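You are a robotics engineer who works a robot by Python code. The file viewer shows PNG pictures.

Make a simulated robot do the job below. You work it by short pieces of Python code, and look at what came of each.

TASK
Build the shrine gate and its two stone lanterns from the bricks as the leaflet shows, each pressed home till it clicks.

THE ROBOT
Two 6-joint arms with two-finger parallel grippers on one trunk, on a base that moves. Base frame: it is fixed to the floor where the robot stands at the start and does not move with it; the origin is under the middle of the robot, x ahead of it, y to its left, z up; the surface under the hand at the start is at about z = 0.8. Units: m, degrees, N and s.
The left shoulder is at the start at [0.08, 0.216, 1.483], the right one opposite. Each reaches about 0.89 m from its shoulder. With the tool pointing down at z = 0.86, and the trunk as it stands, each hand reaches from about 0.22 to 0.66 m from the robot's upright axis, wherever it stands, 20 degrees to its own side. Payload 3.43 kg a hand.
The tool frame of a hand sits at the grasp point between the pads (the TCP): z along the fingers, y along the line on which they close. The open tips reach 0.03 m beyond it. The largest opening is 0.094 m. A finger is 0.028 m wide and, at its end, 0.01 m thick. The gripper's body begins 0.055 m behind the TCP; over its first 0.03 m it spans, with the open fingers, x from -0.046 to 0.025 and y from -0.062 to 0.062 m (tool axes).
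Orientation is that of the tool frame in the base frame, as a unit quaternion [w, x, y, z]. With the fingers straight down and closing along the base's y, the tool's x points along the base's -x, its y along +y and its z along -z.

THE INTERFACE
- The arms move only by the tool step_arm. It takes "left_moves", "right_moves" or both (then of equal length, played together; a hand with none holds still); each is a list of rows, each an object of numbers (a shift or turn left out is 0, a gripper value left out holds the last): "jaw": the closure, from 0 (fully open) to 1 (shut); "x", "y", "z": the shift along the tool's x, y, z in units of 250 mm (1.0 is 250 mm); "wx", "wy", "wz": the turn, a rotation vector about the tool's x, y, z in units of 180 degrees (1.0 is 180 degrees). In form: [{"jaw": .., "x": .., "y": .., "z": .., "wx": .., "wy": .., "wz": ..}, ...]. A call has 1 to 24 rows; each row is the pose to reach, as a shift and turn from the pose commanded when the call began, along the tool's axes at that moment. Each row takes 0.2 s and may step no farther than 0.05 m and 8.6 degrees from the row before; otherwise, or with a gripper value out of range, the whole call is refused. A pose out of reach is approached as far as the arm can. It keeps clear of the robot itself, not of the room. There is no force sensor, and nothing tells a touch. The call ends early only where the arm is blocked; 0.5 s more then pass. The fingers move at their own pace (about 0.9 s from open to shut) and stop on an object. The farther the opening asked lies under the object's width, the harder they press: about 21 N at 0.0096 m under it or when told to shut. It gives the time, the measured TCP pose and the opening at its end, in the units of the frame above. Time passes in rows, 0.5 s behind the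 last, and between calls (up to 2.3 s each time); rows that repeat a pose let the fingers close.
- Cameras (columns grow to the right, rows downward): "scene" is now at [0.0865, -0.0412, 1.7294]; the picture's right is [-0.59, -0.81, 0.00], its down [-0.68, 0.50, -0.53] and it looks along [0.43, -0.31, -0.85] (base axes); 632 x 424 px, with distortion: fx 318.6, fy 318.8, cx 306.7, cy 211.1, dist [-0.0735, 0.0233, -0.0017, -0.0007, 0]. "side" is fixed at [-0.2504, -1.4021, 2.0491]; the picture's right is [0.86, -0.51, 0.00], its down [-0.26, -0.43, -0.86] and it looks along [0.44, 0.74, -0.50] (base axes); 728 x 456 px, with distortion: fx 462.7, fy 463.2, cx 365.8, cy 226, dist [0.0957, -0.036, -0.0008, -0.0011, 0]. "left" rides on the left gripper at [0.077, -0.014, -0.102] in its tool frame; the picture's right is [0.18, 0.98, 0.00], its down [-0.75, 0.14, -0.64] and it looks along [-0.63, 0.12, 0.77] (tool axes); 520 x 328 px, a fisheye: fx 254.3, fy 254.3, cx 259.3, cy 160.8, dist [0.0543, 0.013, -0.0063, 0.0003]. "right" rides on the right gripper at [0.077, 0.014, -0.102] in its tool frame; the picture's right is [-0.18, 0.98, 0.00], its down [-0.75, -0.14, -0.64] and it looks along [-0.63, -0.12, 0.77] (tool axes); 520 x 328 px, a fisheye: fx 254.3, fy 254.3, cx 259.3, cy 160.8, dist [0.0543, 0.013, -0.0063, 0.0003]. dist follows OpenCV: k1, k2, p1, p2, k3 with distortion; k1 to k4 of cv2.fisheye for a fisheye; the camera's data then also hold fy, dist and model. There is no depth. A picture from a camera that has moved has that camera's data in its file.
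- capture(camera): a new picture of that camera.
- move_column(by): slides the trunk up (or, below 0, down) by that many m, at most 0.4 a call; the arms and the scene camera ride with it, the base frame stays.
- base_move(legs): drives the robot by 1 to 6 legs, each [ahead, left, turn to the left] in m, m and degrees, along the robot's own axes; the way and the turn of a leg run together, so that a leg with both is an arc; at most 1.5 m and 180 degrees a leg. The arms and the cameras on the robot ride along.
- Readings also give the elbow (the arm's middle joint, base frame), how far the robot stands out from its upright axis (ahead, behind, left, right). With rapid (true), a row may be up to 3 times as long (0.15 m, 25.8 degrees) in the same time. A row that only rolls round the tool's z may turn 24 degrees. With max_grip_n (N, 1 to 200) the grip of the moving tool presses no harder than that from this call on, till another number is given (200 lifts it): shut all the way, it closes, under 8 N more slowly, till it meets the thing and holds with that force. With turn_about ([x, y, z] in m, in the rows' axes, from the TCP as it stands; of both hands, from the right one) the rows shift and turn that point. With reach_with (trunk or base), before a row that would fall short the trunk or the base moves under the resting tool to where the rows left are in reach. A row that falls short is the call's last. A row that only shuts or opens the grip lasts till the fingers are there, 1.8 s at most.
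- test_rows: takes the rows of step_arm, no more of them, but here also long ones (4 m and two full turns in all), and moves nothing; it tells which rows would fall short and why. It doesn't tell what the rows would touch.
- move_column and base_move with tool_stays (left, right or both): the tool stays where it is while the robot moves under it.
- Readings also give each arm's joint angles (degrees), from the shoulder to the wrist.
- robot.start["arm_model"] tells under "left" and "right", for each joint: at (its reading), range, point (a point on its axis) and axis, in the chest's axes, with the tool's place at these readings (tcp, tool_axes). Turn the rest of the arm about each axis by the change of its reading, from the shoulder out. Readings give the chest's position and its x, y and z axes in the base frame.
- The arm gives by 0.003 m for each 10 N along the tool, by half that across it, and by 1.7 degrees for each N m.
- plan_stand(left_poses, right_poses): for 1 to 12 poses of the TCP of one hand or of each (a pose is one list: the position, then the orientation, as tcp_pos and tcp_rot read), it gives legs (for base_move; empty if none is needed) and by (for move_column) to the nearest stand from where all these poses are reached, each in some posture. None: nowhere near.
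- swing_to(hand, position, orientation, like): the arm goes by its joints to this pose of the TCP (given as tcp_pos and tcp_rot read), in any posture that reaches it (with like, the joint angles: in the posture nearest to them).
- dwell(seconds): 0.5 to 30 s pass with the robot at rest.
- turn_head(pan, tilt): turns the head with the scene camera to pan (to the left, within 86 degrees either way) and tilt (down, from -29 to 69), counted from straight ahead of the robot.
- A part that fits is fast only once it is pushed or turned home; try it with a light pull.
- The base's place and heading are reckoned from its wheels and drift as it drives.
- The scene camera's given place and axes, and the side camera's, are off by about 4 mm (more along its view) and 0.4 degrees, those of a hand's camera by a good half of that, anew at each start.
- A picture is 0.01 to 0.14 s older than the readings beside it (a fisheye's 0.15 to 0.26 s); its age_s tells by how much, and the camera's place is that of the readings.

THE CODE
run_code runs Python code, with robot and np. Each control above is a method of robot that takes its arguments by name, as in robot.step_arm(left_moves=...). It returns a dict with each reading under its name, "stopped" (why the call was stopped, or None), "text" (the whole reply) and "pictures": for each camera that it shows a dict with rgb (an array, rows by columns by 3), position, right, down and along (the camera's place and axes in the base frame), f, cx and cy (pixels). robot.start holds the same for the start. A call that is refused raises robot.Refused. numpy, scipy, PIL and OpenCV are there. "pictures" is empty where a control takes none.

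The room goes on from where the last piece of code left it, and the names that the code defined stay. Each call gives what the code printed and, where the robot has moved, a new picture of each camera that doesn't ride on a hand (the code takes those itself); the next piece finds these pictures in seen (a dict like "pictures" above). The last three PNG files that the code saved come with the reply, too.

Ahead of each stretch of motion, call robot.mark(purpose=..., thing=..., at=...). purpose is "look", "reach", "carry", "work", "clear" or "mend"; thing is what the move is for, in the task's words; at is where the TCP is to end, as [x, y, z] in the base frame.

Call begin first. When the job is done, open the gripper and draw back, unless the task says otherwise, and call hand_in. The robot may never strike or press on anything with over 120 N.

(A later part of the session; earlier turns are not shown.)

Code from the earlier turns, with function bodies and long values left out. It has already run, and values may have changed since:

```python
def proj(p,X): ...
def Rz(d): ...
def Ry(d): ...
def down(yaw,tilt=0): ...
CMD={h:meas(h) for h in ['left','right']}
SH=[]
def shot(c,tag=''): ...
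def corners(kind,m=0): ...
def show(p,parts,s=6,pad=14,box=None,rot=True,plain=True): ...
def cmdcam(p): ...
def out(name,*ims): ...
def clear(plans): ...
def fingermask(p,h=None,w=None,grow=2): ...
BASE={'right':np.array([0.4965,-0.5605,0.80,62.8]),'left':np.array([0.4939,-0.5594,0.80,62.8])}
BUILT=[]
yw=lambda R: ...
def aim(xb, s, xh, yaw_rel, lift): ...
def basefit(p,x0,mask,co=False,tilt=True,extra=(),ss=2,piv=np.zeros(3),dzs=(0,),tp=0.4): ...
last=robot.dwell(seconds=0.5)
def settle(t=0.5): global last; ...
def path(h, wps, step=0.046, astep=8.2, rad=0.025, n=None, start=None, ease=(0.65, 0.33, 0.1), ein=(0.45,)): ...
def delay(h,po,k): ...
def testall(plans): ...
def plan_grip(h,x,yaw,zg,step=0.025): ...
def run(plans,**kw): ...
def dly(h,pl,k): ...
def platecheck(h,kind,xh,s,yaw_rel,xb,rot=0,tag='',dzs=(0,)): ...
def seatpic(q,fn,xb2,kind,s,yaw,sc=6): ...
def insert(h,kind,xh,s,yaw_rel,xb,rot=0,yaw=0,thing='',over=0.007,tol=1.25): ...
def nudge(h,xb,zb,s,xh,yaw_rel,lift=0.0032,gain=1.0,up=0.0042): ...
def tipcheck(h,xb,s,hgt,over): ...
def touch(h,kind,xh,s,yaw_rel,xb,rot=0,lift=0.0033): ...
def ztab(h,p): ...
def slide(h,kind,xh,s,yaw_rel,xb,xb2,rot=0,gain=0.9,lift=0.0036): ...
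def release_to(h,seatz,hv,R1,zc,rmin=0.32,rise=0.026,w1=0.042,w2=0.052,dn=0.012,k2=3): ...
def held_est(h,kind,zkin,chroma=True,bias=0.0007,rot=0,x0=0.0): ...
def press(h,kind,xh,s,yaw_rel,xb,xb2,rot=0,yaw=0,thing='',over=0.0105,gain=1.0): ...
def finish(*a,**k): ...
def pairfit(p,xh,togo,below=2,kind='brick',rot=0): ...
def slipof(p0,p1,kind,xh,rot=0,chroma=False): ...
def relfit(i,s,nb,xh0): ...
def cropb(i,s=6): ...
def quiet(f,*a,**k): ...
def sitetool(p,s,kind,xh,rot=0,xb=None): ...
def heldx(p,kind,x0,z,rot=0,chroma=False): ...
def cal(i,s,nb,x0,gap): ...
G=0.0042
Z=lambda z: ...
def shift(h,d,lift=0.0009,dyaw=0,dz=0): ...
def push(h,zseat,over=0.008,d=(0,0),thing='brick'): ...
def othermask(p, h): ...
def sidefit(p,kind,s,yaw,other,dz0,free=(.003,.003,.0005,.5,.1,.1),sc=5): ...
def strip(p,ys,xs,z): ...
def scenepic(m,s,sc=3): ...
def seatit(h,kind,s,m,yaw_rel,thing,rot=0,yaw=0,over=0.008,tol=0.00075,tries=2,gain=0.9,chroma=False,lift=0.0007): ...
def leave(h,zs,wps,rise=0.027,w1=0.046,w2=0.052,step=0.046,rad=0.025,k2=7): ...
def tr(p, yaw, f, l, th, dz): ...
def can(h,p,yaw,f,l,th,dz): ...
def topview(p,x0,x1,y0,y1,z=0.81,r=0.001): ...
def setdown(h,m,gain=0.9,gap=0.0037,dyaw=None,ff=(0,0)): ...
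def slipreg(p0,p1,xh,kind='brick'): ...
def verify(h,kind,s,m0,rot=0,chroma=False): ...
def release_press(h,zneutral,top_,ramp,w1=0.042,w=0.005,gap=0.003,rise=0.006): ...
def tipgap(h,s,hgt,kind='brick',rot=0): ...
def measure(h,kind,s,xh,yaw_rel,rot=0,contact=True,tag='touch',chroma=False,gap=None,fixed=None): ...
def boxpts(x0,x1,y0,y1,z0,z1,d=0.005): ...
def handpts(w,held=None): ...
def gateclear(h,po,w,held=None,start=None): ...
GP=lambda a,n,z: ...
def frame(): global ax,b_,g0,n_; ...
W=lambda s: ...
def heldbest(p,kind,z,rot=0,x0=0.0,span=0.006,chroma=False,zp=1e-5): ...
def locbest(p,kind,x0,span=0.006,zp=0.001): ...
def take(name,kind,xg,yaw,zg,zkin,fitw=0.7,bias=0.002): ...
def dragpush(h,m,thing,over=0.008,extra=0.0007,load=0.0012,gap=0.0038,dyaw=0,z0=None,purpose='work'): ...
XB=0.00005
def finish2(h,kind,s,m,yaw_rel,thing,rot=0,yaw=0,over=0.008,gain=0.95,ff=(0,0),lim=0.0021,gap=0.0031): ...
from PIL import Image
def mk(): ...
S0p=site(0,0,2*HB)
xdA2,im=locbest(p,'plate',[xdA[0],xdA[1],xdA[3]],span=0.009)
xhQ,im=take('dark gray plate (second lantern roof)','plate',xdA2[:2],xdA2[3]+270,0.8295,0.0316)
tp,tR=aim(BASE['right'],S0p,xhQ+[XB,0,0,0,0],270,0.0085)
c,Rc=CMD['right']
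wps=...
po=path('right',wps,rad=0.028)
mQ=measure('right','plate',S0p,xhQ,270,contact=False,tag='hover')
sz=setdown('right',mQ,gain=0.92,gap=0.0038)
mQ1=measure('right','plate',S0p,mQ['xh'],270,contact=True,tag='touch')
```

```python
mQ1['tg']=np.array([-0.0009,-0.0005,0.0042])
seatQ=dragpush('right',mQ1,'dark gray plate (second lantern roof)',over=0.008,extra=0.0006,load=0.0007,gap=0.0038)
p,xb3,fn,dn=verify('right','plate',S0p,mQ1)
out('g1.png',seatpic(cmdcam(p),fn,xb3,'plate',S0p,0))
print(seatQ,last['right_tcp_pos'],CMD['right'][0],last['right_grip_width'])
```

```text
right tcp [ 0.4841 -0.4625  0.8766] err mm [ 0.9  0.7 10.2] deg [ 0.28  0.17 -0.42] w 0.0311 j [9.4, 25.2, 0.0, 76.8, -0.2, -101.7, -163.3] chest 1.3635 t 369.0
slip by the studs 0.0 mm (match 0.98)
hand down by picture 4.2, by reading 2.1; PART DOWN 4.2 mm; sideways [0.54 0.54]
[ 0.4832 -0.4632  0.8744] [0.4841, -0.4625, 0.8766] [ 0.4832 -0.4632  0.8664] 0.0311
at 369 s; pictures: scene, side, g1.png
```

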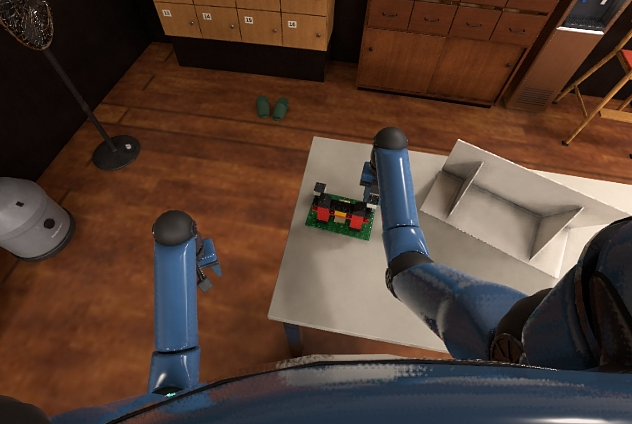

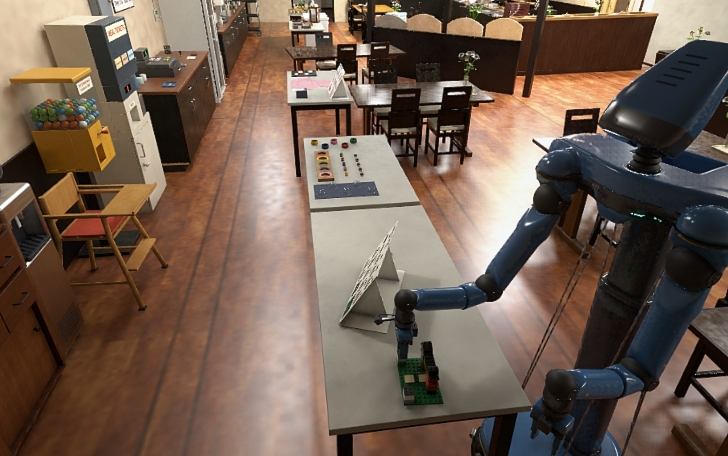

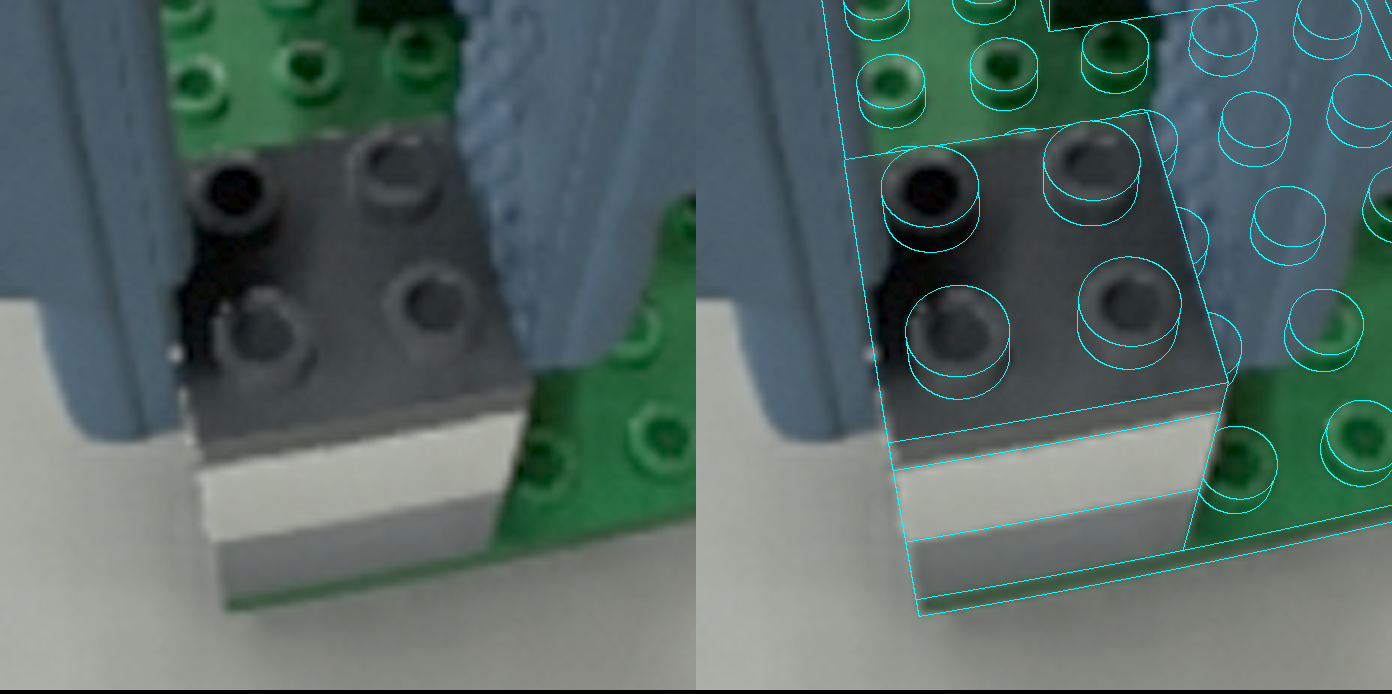

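```python
pp=[s_ for s_ in SH if s_.get('tag')=='pressed'][-2:]
tt=[s_ for s_ in SH if s_.get('tag')=='touch'][-2:]
def cr(p,b,sc): return np.array(Image.fromarray(p['rgb'][b[1]:b[3],b[0]:b[2]][::-1,::-1]).resize(((b[2]-b[0])*sc,(b[3]-b[1])*sc),Image.BICUBIC))
b=(205,45,305,125)
Image.fromarray(np.vstack([np.hstack([cr(q,b,7) for q in tt]),np.hstack([cr(q,b,7) for q in pp])])).save('g1.png')
pl_=shot('left');Image.fromarray(pl_['rgb']).resize((1040,656),Image.LANCZOS).save('s3.png')
ph=[s_ for s_ in SH if s_.get('tag')=='darkA hover'][-1]
Image.fromarray(cr(ph,(0,115,115,328),5)).save('s2.png')
```

```text
at 369 s; pictures: g1.png, s3.png, s2.png
```

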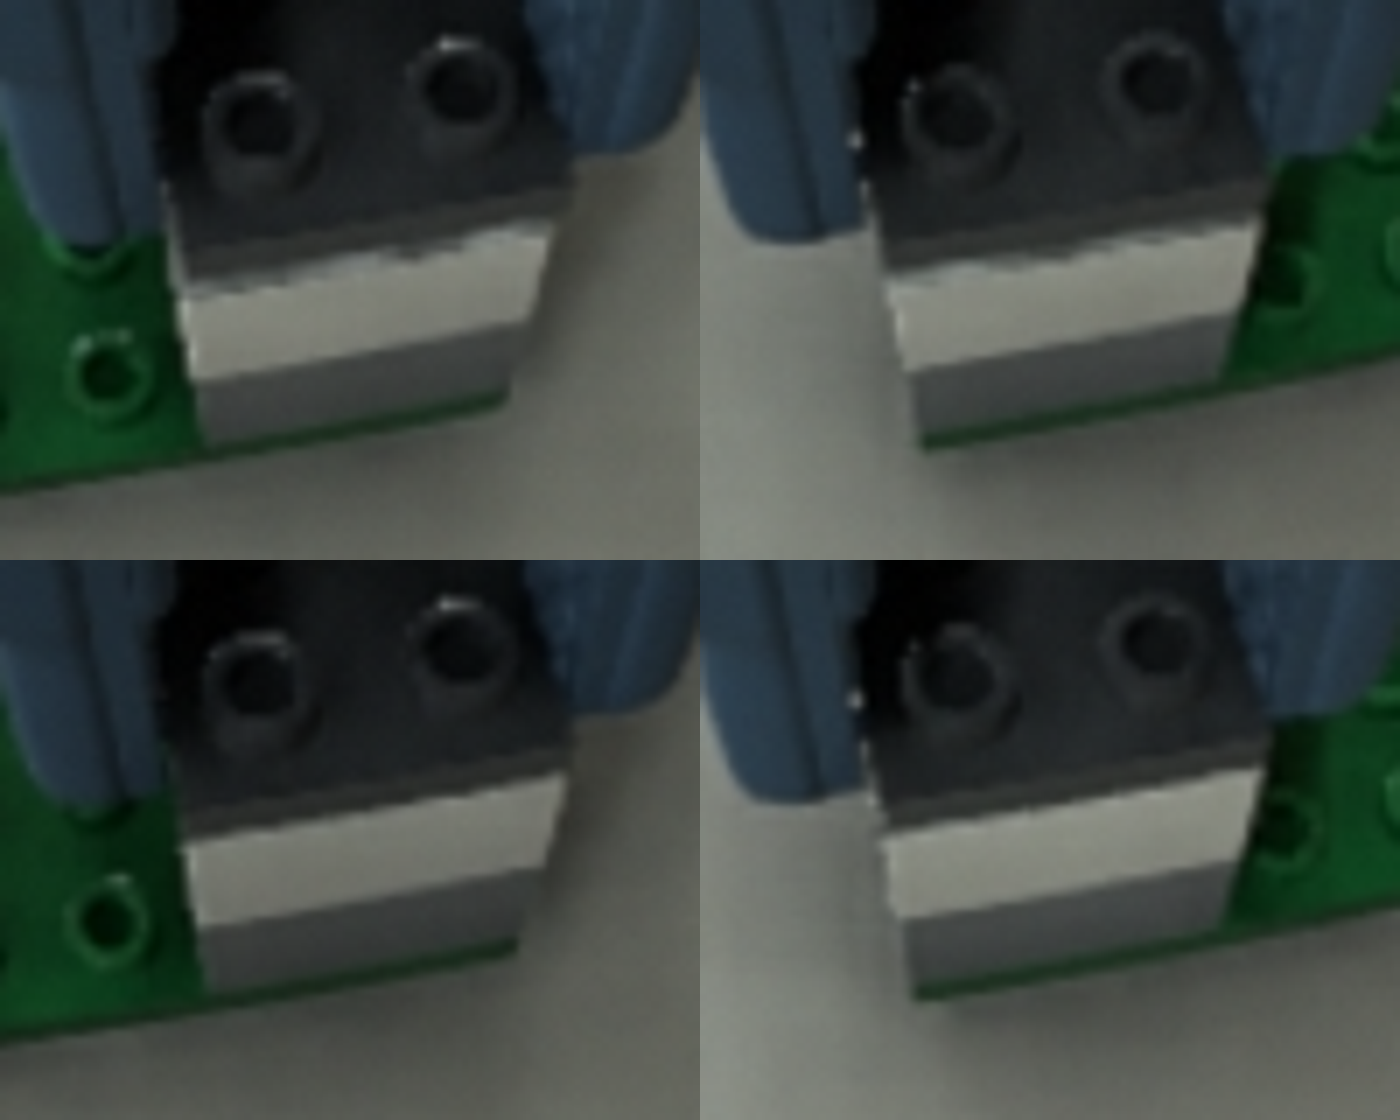

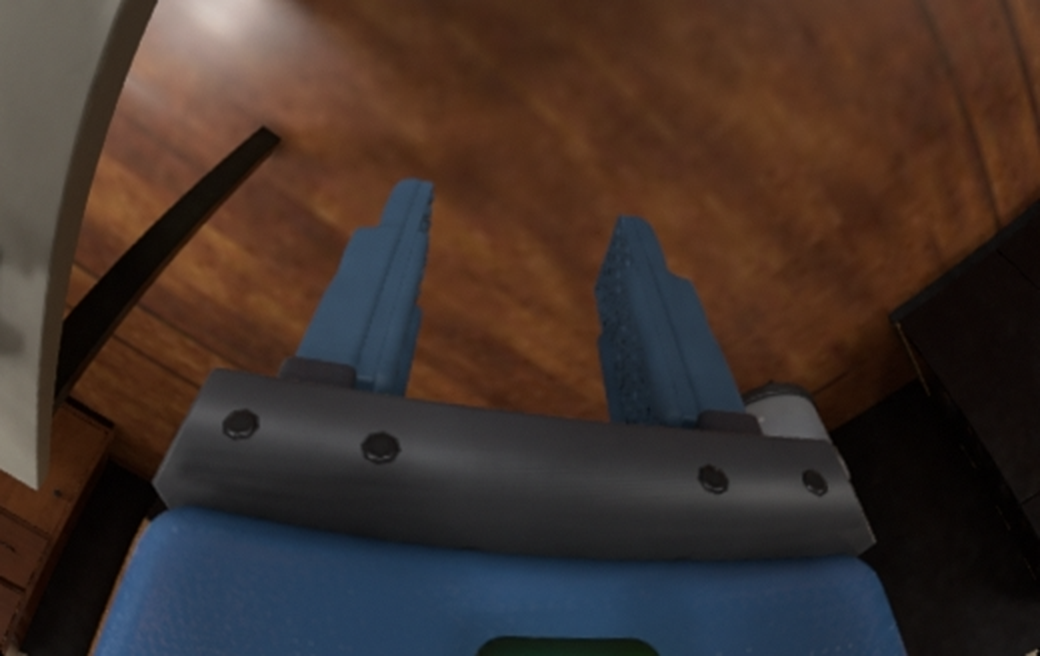

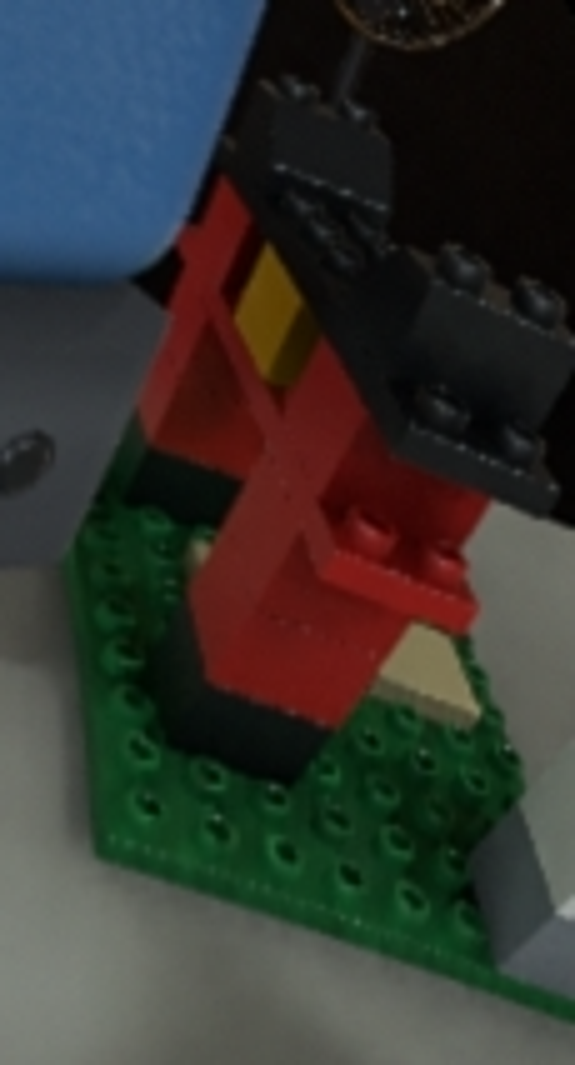

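```python
BUILT.append(('plate',S0p,0))
ph=[s_ for s_ in SH if s_.get('tag')=='darkA hover'][-1]
fm=fingermask(ph)
q0=cmdcam(ph);c0,R0_=ph['cmd']
Rb=Rz(BASE['right'][3]);tb=np.array(BASE['right'][:3])
pts=np.vstack([corners(k)@Rz(y).T+s_ for k,s_,y in BUILT if s_[2]>0.06 or k=='plate'])@Rb.T+tb
res=[]
for a in np.arange(-0.04,0.22,0.02):
  for n in np.arange(0.10,0.24,0.02):
    for z in (0.89,0.92,0.95):
      for yv in range(190,345,10):
        P_=GP(a,n,z);R_=down(yv)
        Q=((pts-P_)@R_)@R0_.T+c0
        uv=proj(q0,Q);ok=(uv[:,0]>4)&(uv[:,0]<515)&(uv[:,1]>4)&(uv[:,1]<323)
        ii=uv[ok].astype(int);v=fm[ii[:,1],ii[:,0]].sum()/len(pts)
        res.append((round(float(v),2),round(a,2),round(n,2),z,yv))
res.sort(key=lambda r:(-r[0],-r[1],r[2]))
print(fm.mean());print(res[:40])
```

```text
0.5301770637898686
[(1.0, np.float64(0.16), np.float64(0.1), 0.95, 290), (1.0, np.float64(0.16), np.float64(0.12), 0.95, 290), (1.0, np.float64(0.14), np.float64(0.1), 0.95, 290), (1.0, np.float64(0.14), np.float64(0.14), 0.95, 280), (1.0, np.float64(0.12), np.float64(0.14), 0.95, 280), (0.99, np.float64(0.18), np.float64(0.1), 0.95, 300), (0.99, np.float64(0.18), np.float64(0.12), 0.95, 290), (0.99, np.float64(0.16), np.float64(0.14), 0.95, 290), (0.99, np.float64(0.14), np.float64(0.12), 0.95, 290), (0.99, np.float64(0.14), np.float64(0.16), 0.95, 280), (0.99, np.float64(0.12), np.float64(0.16), 0.95, 280), (0.99, np.float64(0.1), np.float64(0.16), 0.95, 270), (0.99, np.float64(0.08), np.float64(0.14), 0.95, 270), (0.99, np.float64(0.08), np.float64(0.16), 0.95, 270), (0.99, np.float64(0.04), np.float64(0.16), 0.95, 260), (0.98, np.float64(0.2), np.float64(0.1), 0.95, 300), (0.98, np.float64(0.18), np.float64(0.1), 0.95, 290), (0.98, np.float64(0.18), np.float64(0.14), 0.95,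 290), (0.98, np.float64(0.12), np.float64(0.12), 0.95, 280), (0.98, np.float64(0.1), np.float64(0.12), 0.95, 280), (0.98, np.float64(0.1), np.float64(0.14), 0.95, 280), (0.98, np.float64(0.06), np.float64(0.14), 0.95, 270), (0.98, np.float64(0.04), np.float64(0.14), 0.95, 260), (0.98, np.float64(0.0), np.float64(0.14), 0.95, 250), (0.97, np.float64(0.2), np.float64(0.12), 0.95, 290), (0.97, np.float64(0.2), np.float64(0.14), 0.95, 290), (0.97, np.float64(0.16), np.float64(0.1), 0.95, 300), (0.97, np.float64(0.16), np.float64(0.16), 0.95, 280), (0.97, np.float64(0.14), np.float64(0.14), 0.95, 290), (0.97, np.float64(0.12), np.float64(0.1), 0.92, 290), (0.97, np.float64(0.12), np.float64(0.1), 0.95, 290), (0.97, np.float64(0.12), np.float64(0.18), 0.95, 270), (0.97, np.float64(0.1), np.float64(0.16), 0.95, 280), (0.97, np.float64(0.1), np.float64(0.18), 0.95, 270), (0.97, np.float64(0.06), np.float64(0.16), 0.95, 260), (0.97, np.float64(0.06), np.float64(0.16), 0.95, 270), (0.97, np.float64(0.02), np.float64(0.14), 0.95, 260), (0.97, np.float64(0.0), np.float64(0.16), 0.95, 250), (0.97, np.float64(-0.02), np.float64(0.16), 0.95, 240), (0.96, np.float64(0.16), np.float64(0.14), 0.95, 280)]
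at 369 s; pictures: none, as the robot has not moved
```

```python
print([(r[0],float(r[1]),float(r[2]),r[3],r[4]) for r in res if r[3]==0.89][:25])
def plan_back(a,n,z,yv):
    wps=[(GP(0.14,-0.072,0.9),down(324)),(GP(0.165,0.06,0.897),down((324+2*yv)/3+3)),(GP(a,n,z),down(yv))]
    return leave('right',seatQ[2]+0.001,wps,rise=0.023,w1=0.044,w2=0.06,rad=0.045)
for cnd in [(0.10,0.15,0.895,275),(0.06,0.16,0.895,265),(0.12,0.13,0.895,280)]:
    po,ja=plan_back(*cnd)
    print(cnd,len(po),gateclear('right',po,0.046),clear({'right':po}),testall({'right':(po,ja)}))
```

```text
[(0.84, 0.08, 0.1, 0.89, 290), (0.84, 0.06, 0.1, 0.89, 280), (0.84, 0.06, 0.1, 0.89, 290), (0.84, 0.06, 0.12, 0.89, 280), (0.84, 0.04, 0.1, 0.89, 280), (0.82, 0.1, 0.1, 0.89, 290), (0.82, 0.04, 0.12, 0.89, 270), (0.82, 0.02, 0.12, 0.89, 270), (0.81, 0.1, 0.1, 0.89, 300), (0.81, 0.08, 0.12, 0.89, 280), (0.8, 0.08, 0.1, 0.89, 300), (0.8, 0.04, 0.12, 0.89, 280), (0.79, 0.12, 0.1, 0.89, 300), (0.79, 0.08, 0.12, 0.89, 290), (0.79, 0.02, 0.1, 0.89, 270), (0.78, 0.12, 0.1, 0.89, 290), (0.78, 0.08, 0.1, 0.89, 280), (0.78, 0.04, 0.1, 0.89, 290), (0.78, 0.04, 0.14, 0.89, 270), (0.77, 0.02, 0.1, 0.89, 280), (0.76, 0.14, 0.1, 0.89, 300), (0.76, 0.1, 0.12, 0.89, 280), (0.76, 0.1, 0.12, 0.89, 290), (0.76, 0.06, 0.12, 0.89, 270), (0.76, 0.04, 0.1, 0.89, 270)]
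(0.1, 0.15, 0.895, 275) 15 [7, 7, 7, 7, 9, 15, 15, 19, 23, 30, 39, 51, 61, 72, 77] {'leaf': 0.059, 'arms': 0.263} every row is in reach
(0.06, 0.16, 0.895, 265) 17 [7, 7, 7, 7, 9, 15, 15, 18, 24, 26, 32, 39, 45, 51, 63, 75, 82] {'leaf': 0.056, 'arms': 0.228} every row is in reach
(0.12, 0.13, 0.895, 280) 15 [7, 7, 7, 7, 9, 15, 15, 18, 23, 29, 39, 51, 57, 64, 69] {'leaf': 0.059, 'arms': 0.286} every row is in reach
at 369 s; pictures: scene, side
```

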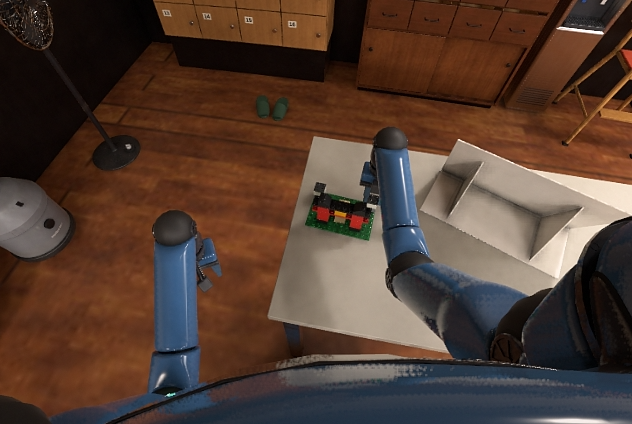

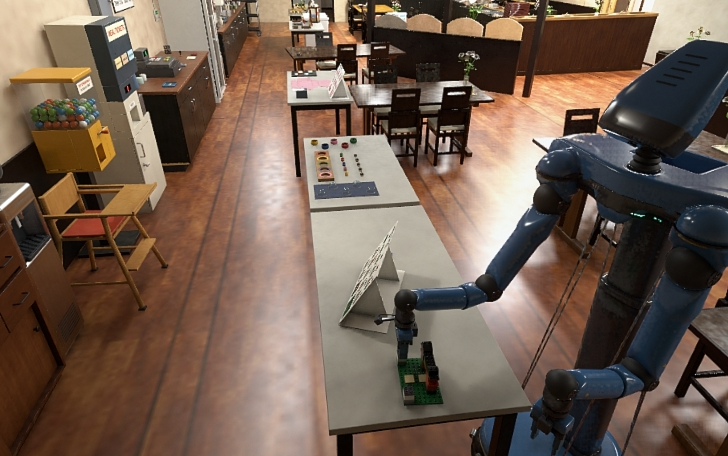

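```python
res=[]
for a in np.arange(0.02,0.2,0.02):
  for n in np.arange(0.12,0.2,0.02):
    for z in (0.93,0.96):
     for th in (15,25):
      for yv in range(230,320,10):
        P_=GP(a,n,z);R_=Ry(th)@down(yv)
        Q=((pts-P_)@R_)@R0_.T+c0
        uv=proj(q0,Q);ok=(uv[:,0]>4)&(uv[:,0]<515)&(uv[:,1]>4)&(uv[:,1]<323)
        ii=uv[ok].astype(int);v=fm[ii[:,1],ii[:,0]].sum()/len(pts)
        res.append((round(float(v),2),round(float(a),2),round(float(n),2),z,th,yv))
res.sort(key=lambda r:(-r[0],r[1],r[2]))
print(res[:50])
def plan_back(a,n,z,th,yv):
    wps=[(GP(0.14,-0.072,0.9),down(324)),(GP(0.16,0.05,0.9+0.3*(z-0.9)),Ry(th*0.45)@down((324+yv)/2)),(GP(a,n,z),Ry(th)@down(yv))]
    return leave('right',seatQ[2]+0.001,wps,rise=0.023,w1=0.044,w2=0.06,rad=0.045)
for cnd in [r[1:] for r in res[:4]]:
    po,ja=plan_back(*cnd)
    print(cnd,len(po),gateclear('right',po,0.046),clear({'right':po}),testall({'right':(po,ja)}))
```

```text
[(1.0, 0.02, 0.18, 0.93, 15, 250), (1.0, 0.02, 0.18, 0.96, 15, 250), (1.0, 0.02, 0.2, 0.93, 15, 250), (1.0, 0.02, 0.2, 0.96, 15, 250), (1.0, 0.04, 0.2, 0.93, 15, 250), (1.0, 0.04, 0.2, 0.93, 25, 250), (1.0, 0.04, 0.2, 0.96, 15, 250), (1.0, 0.06, 0.18, 0.93, 15, 260), (1.0, 0.06, 0.18, 0.96, 15, 260), (1.0, 0.06, 0.2, 0.93, 15, 260), (1.0, 0.06, 0.2, 0.96, 15, 260), (1.0, 0.08, 0.2, 0.93, 15, 260), (1.0, 0.08, 0.2, 0.93, 25, 260), (1.0, 0.08, 0.2, 0.96, 15, 260), (1.0, 0.1, 0.16, 0.93, 15, 270), (1.0, 0.1, 0.16, 0.96, 15, 270), (1.0, 0.1, 0.18, 0.93, 15, 270), (1.0, 0.1, 0.18, 0.96, 15, 270), (1.0, 0.1, 0.2, 0.93, 15, 270), (1.0, 0.1, 0.2, 0.96, 15, 260), (1.0, 0.12, 0.18, 0.93, 15, 270), (1.0, 0.12, 0.18, 0.93, 25, 270), (1.0, 0.12, 0.18, 0.96, 15, 270), (1.0, 0.12, 0.2, 0.93, 15, 270), (1.0, 0.12, 0.2, 0.93, 25, 270), (1.0, 0.12, 0.2, 0.96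, 15, 270), (1.0, 0.14, 0.14, 0.93, 15, 280), (1.0, 0.14, 0.14, 0.96, 15, 280), (1.0, 0.14, 0.16, 0.93, 15, 280), (1.0, 0.14, 0.16, 0.96, 15, 280), (1.0, 0.14, 0.18, 0.93, 15, 280), (1.0, 0.14, 0.18, 0.96, 15, 270), (1.0, 0.14, 0.2, 0.93, 15, 270), (1.0, 0.14, 0.2, 0.93, 15, 280), (1.0, 0.14, 0.2, 0.93, 25, 270), (1.0, 0.14, 0.2, 0.96, 15, 270), (1.0, 0.14, 0.2, 0.96, 25, 270), (1.0, 0.16, 0.12, 0.93, 15, 290), (1.0, 0.16, 0.12, 0.93, 25, 290), (1.0, 0.16, 0.12, 0.96, 15, 290), (1.0, 0.16, 0.14, 0.96, 15, 280), (1.0, 0.16, 0.16, 0.93, 15, 280), (1.0, 0.16, 0.16, 0.93, 25, 280), (1.0, 0.16, 0.16, 0.96, 15, 280), (1.0, 0.16, 0.16, 0.96, 25, 280), (1.0, 0.16, 0.18, 0.93, 15, 280), (1.0, 0.16, 0.18, 0.93, 25, 280), (1.0, 0.16, 0.18, 0.96, 15, 280), (1.0, 0.16, 0.18, 0.96, 25, 280), (1.0, 0.16, 0.2, 0.93, 15, 270)]
(0.02, 0.18, 0.93, 15, 250) 18 [7, 7, 7, 7, 9, 15, 16, 20, 23, 25, 31, 34, 38, 47, 68, 93, 110, 118] {'leaf': 0.054, 'arms': 0.189} every row is in reach
(0.02, 0.18, 0.96, 15, 250) 18 [7, 7, 7, 7, 9, 15, 16, 21, 24, 26, 33, 38, 40, 49, 71, 96, 113, 121] {'leaf': 0.054, 'arms': 0.19} every row is in reach
(0.02, 0.2, 0.93, 15, 250) 18 [7, 7, 7, 7, 9, 15, 16, 20, 23, 25, 31, 35, 41, 55, 80, 109, 128, 137] {'leaf': 0.054, 'arms': 0.182} every row is in reach
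(0.02, 0.2, 0.96, 15, 250) 18 [7, 7, 7, 7, 9, 15, 16, 21, 24, 26, 33, 39, 43, 56, 83, 112, 131, 140] {'leaf': 0.054, 'arms': 0.183} every row is in reach
at 369 s; pictures: scene, side
```

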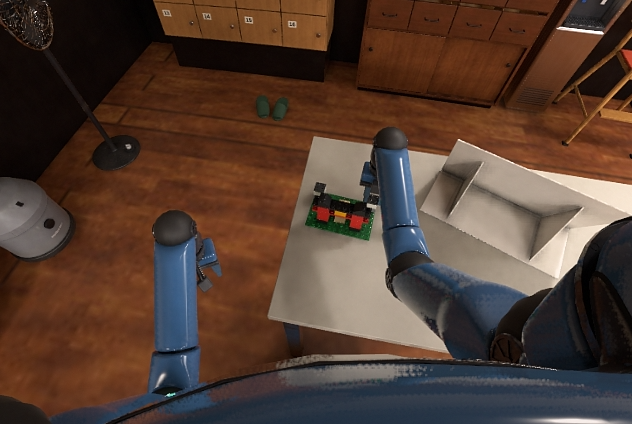

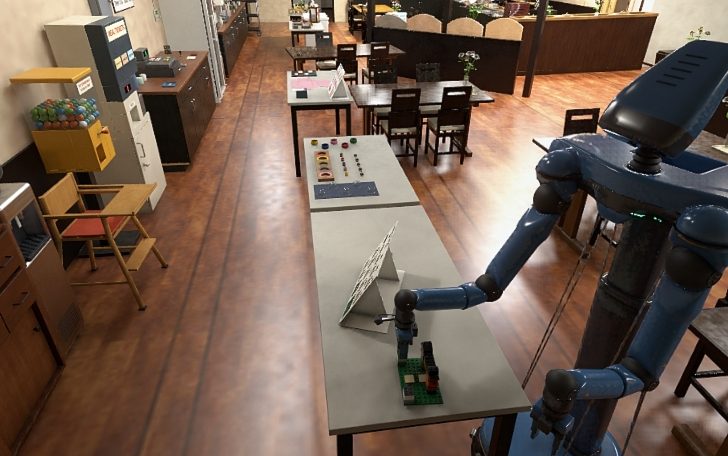

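```python
po,ja=plan_back(0.06,0.18,0.93,15,260)
print(gateclear('right',po,0.046))
robot.mark(purpose='clear',thing='shrine gate and lanterns',at=list(map(float,po[-1][0])))
r=run({'right':(po,ja)})
settle()
pf=shot('right','final')
Image.fromarray(pf['rgb']).resize((1560,984),Image.LANCZOS).save('s3.png')
print(last['right_tcp_pos'],last['right_grip_width'],last['left_grip_width'])
```

```text
[7, 7, 7, 7, 9, 15, 16, 20, 23, 26, 31, 39, 50, 67, 91, 108, 117]
{'right': 17} {'leaf': 0.056, 'arms': 0.232}
right tcp [ 0.7061 -0.6004  0.9331] err mm [ 0.6 -1.7  3.1] deg [ 0.16 -0.01 -0.08] w 0.0601 j [-12.5, -16.7, 0.0, 136.4, -3.1, -105.0, -69.8] chest 1.3632 t 373.1
[0.7058, -0.6002, 0.933] 0.0601 0.0515
at 374 s; pictures: scene, side, s3.png
```

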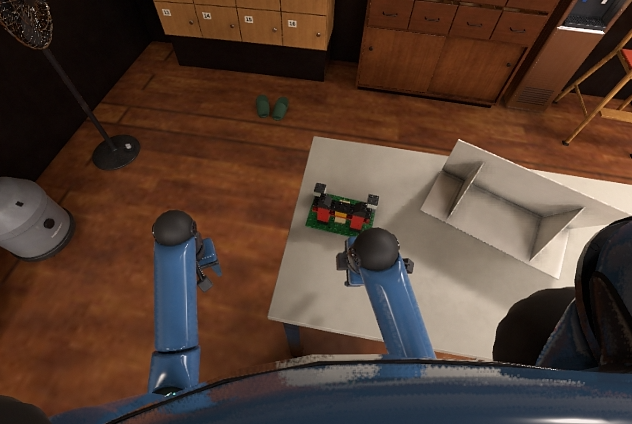

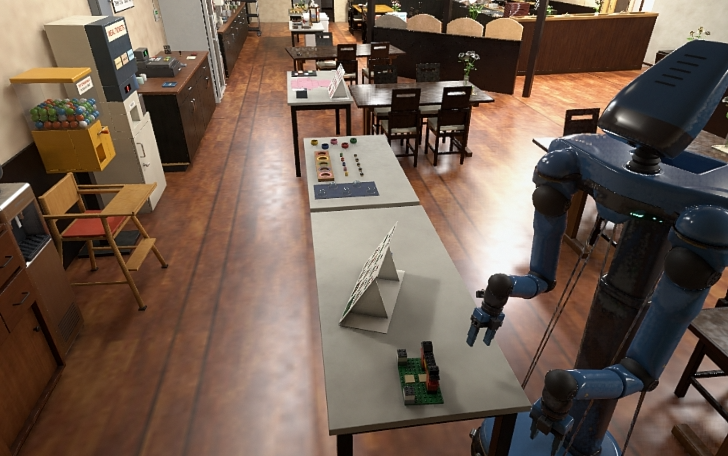

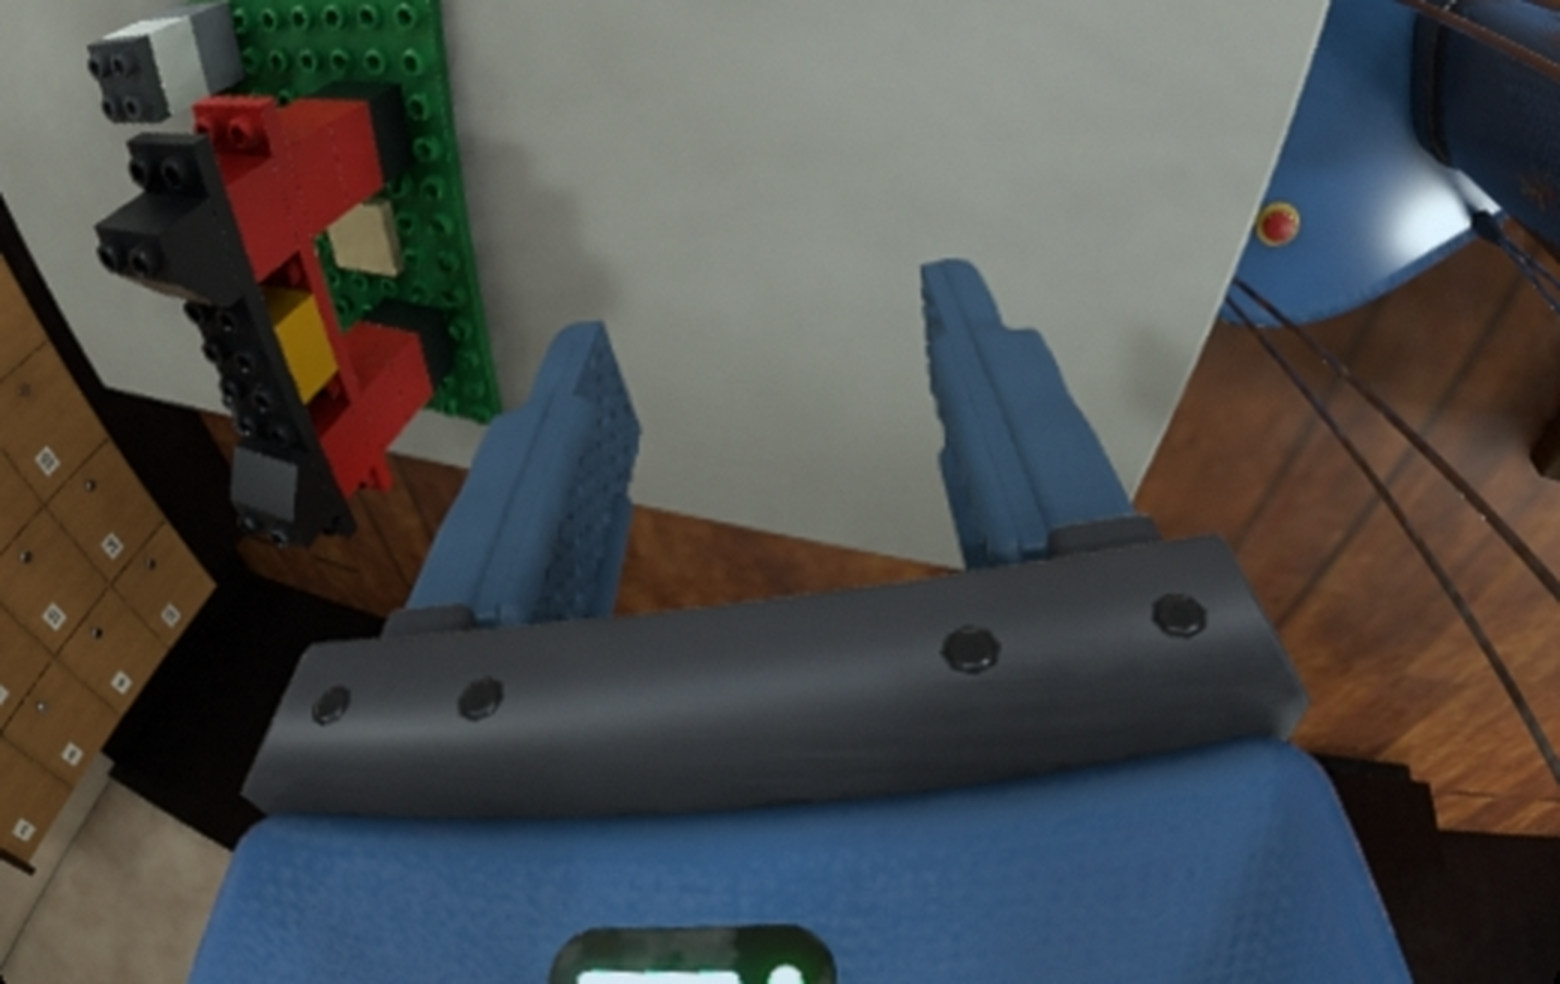

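```python
xb=BASE['right'].copy()
xf,fn,q=basefit(pf,xb,fingermask(pf),co=True,piv=np.array([0,-0.03,0.05]),dzs=(0.002,0,-0.002),tp=1.0)
im=show(q,fn(xf),7,box=[15,0,180,190],rot=False,plain=True)
h_=im.shape[1]//2
a_=np.rot90(im[:,:h_],-1);b2=np.rot90(im[:,h_:],-1)
Image.fromarray(np.ascontiguousarray(a_)).save('g1.png');Image.fromarray(np.ascontiguousarray(b2)).save('g2.png')
print([(i,s_['cam'],s_.get('tag')) for i,s_ in enumerate(SH)][:30])
import glob;print(glob.glob('*.png'))
```

```text
plate [ 0.4895 -0.5529  0.7976 63.1268  0.1674 -0.2132] fit [0.838] [0.7]
[(0, 'left', 'leaf1'), (1, 'left', 'leaf2'), (2, 'scene', ''), (3, 'right', ''), (4, 'left', ''), (5, 'scene', ''), (6, 'left', 'hover b2'), (7, 'left', 'grip b2'), (8, 'left', 'held b2'), (9, 'right', ''), (10, 'scene', ''), (11, 'scene', ''), (12, 'scene', ''), (13, 'right', ''), (14, 'left', ''), (15, 'right', 'hover tan1'), (16, 'right', 'grip tan1'), (17, 'right', 'hover place tan1'), (18, 'right', 'hover place tan1'), (19, 'right', 'low tan1'), (20, 'right', 'down tan1'), (21, 'scene', ''), (22, 'side', ''), (23, 'right', 'up tan1'), (24, 'right', 'rest tan1'), (25, 'right', 'a'), (26, 'right', 'a2'), (27, 'right', 'b'), (28, 'right', 'down tan1'), (29, 'right', 'released tan1')]
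['s3.png', 'g5.png', 'e2.png', 'r.png', 'f3.png', 'g3.png', 'a.png', 'h1.png', 'g4.png', 'c2.png', 'c.png', 's.png', 'f2.png', 's2.png', 'g6.png', 's1.png', 'l.png', 'b2.png', 'c1.png', 'g7.png', 'g2.png', 'f1.png', 'e3.png', 'd1.png', 'b3.png', 'g1.png', 'b1.png', 'b.png', 'e1.png']
at 374 s; pictures: g1.png, g2.png
```

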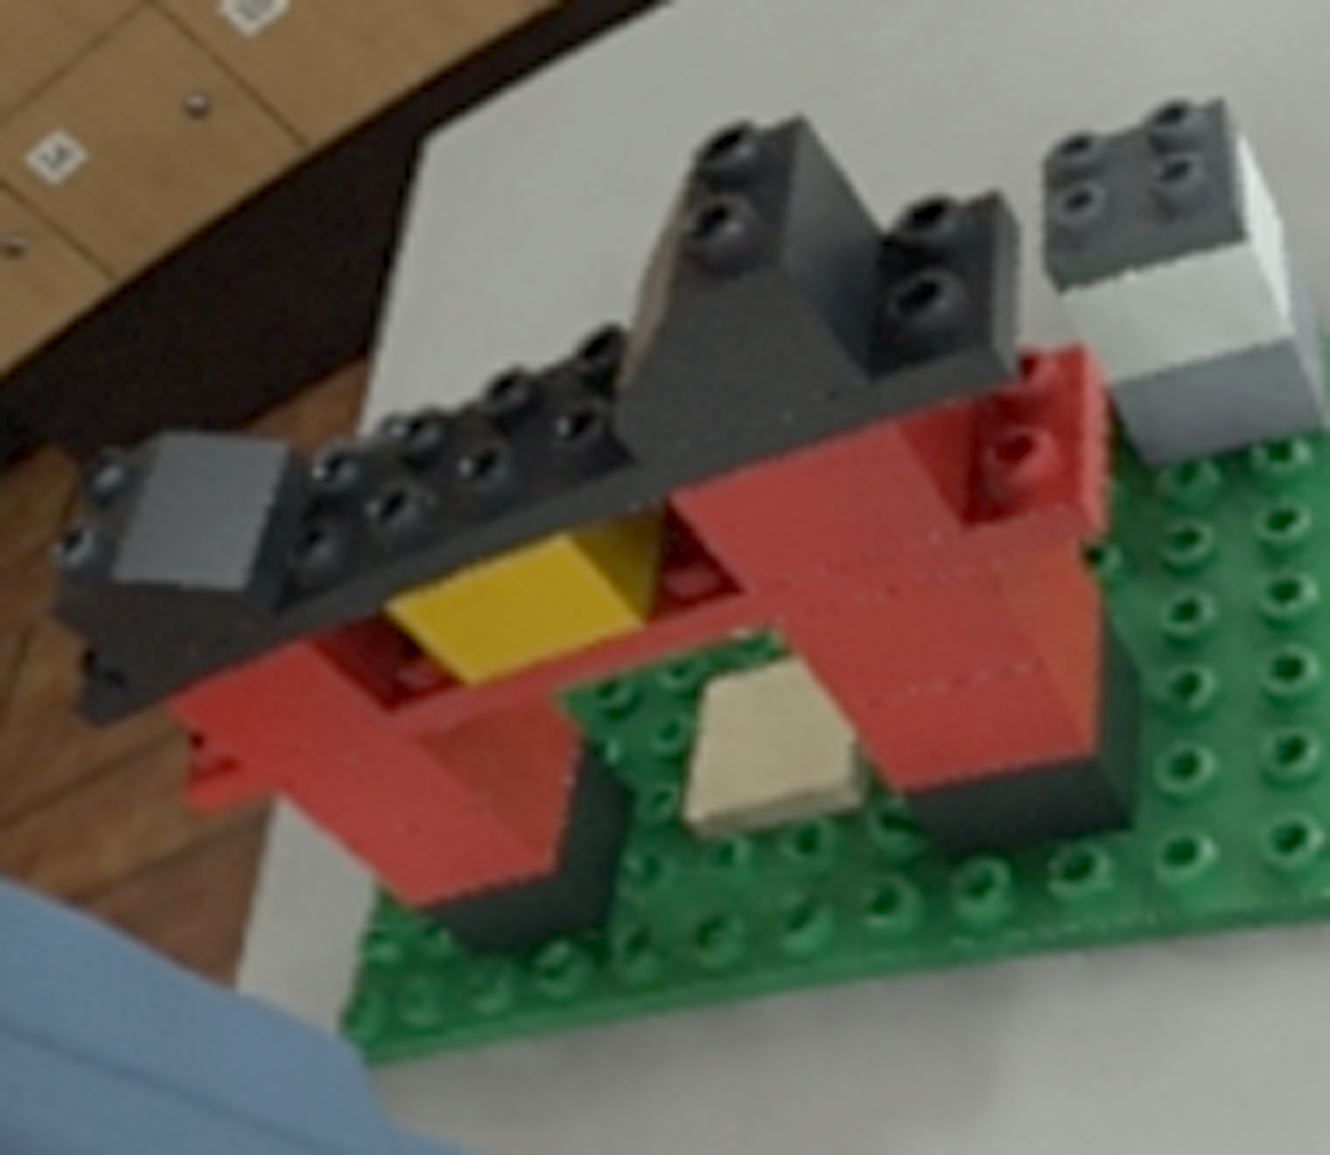

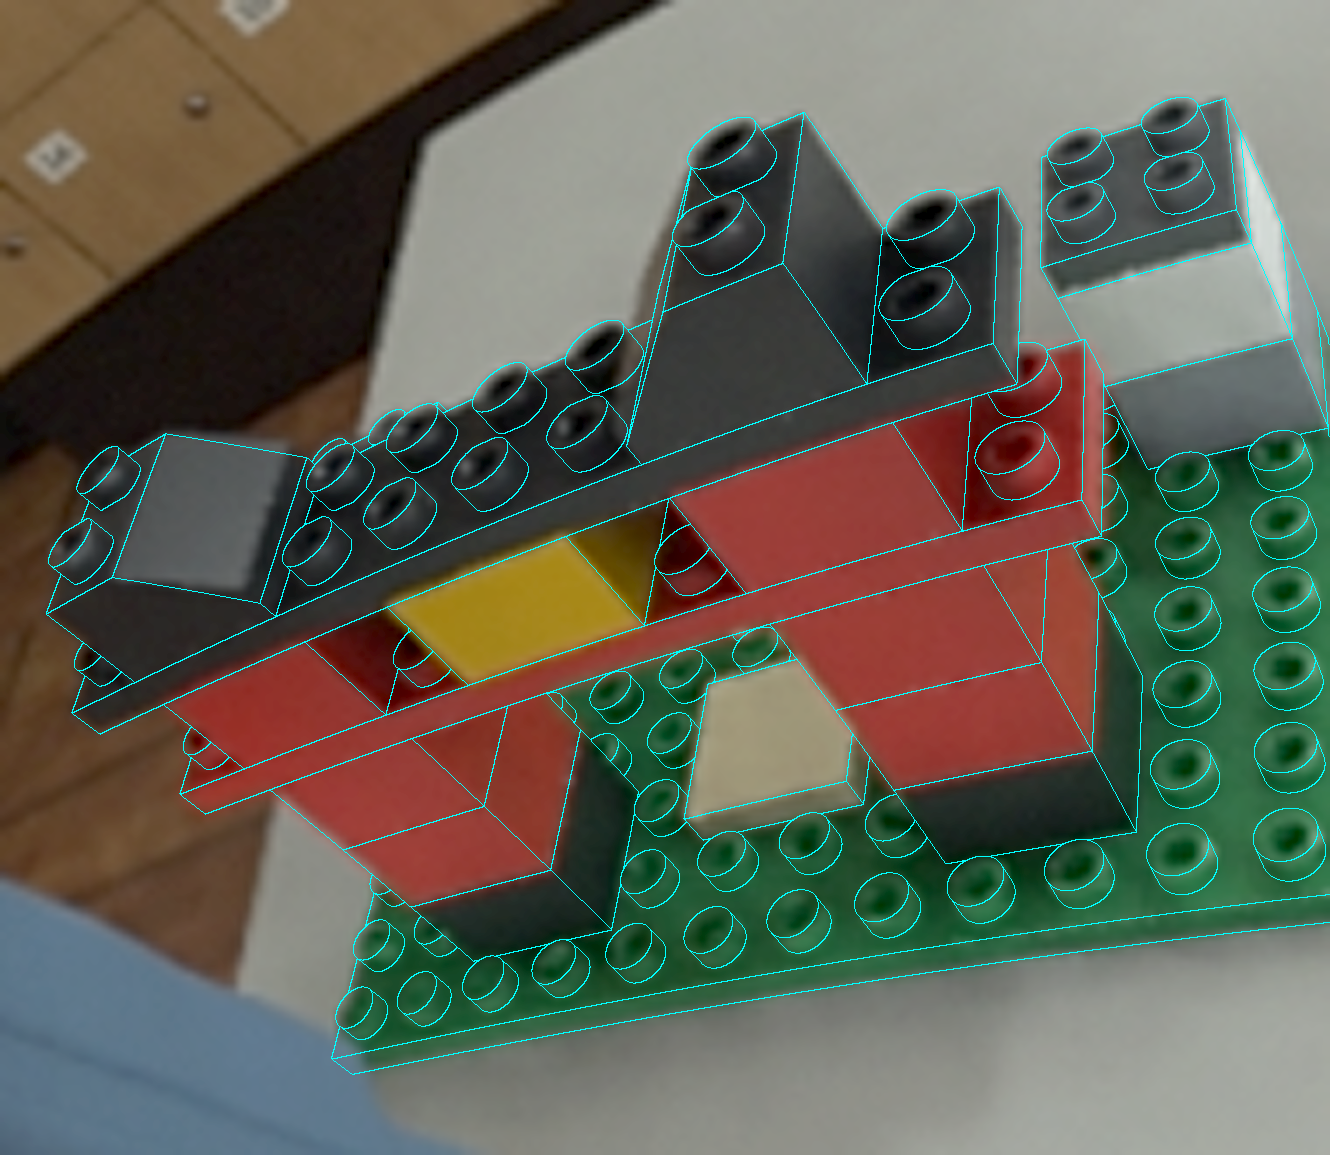

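```python
for i,nm in ((0,'g1.png'),(1,'g2.png')):
    Image.fromarray(SH[i]['rgb']).resize((1820,1148),Image.LANCZOS).save(nm)
ps=shot('scene');Image.fromarray(ps['rgb'][170:250,295:390]).resize((95*10,80*10),Image.LANCZOS).save('s1.png')
```

```text
at 374 s; pictures: g1.png, g2.png, s1.png
```

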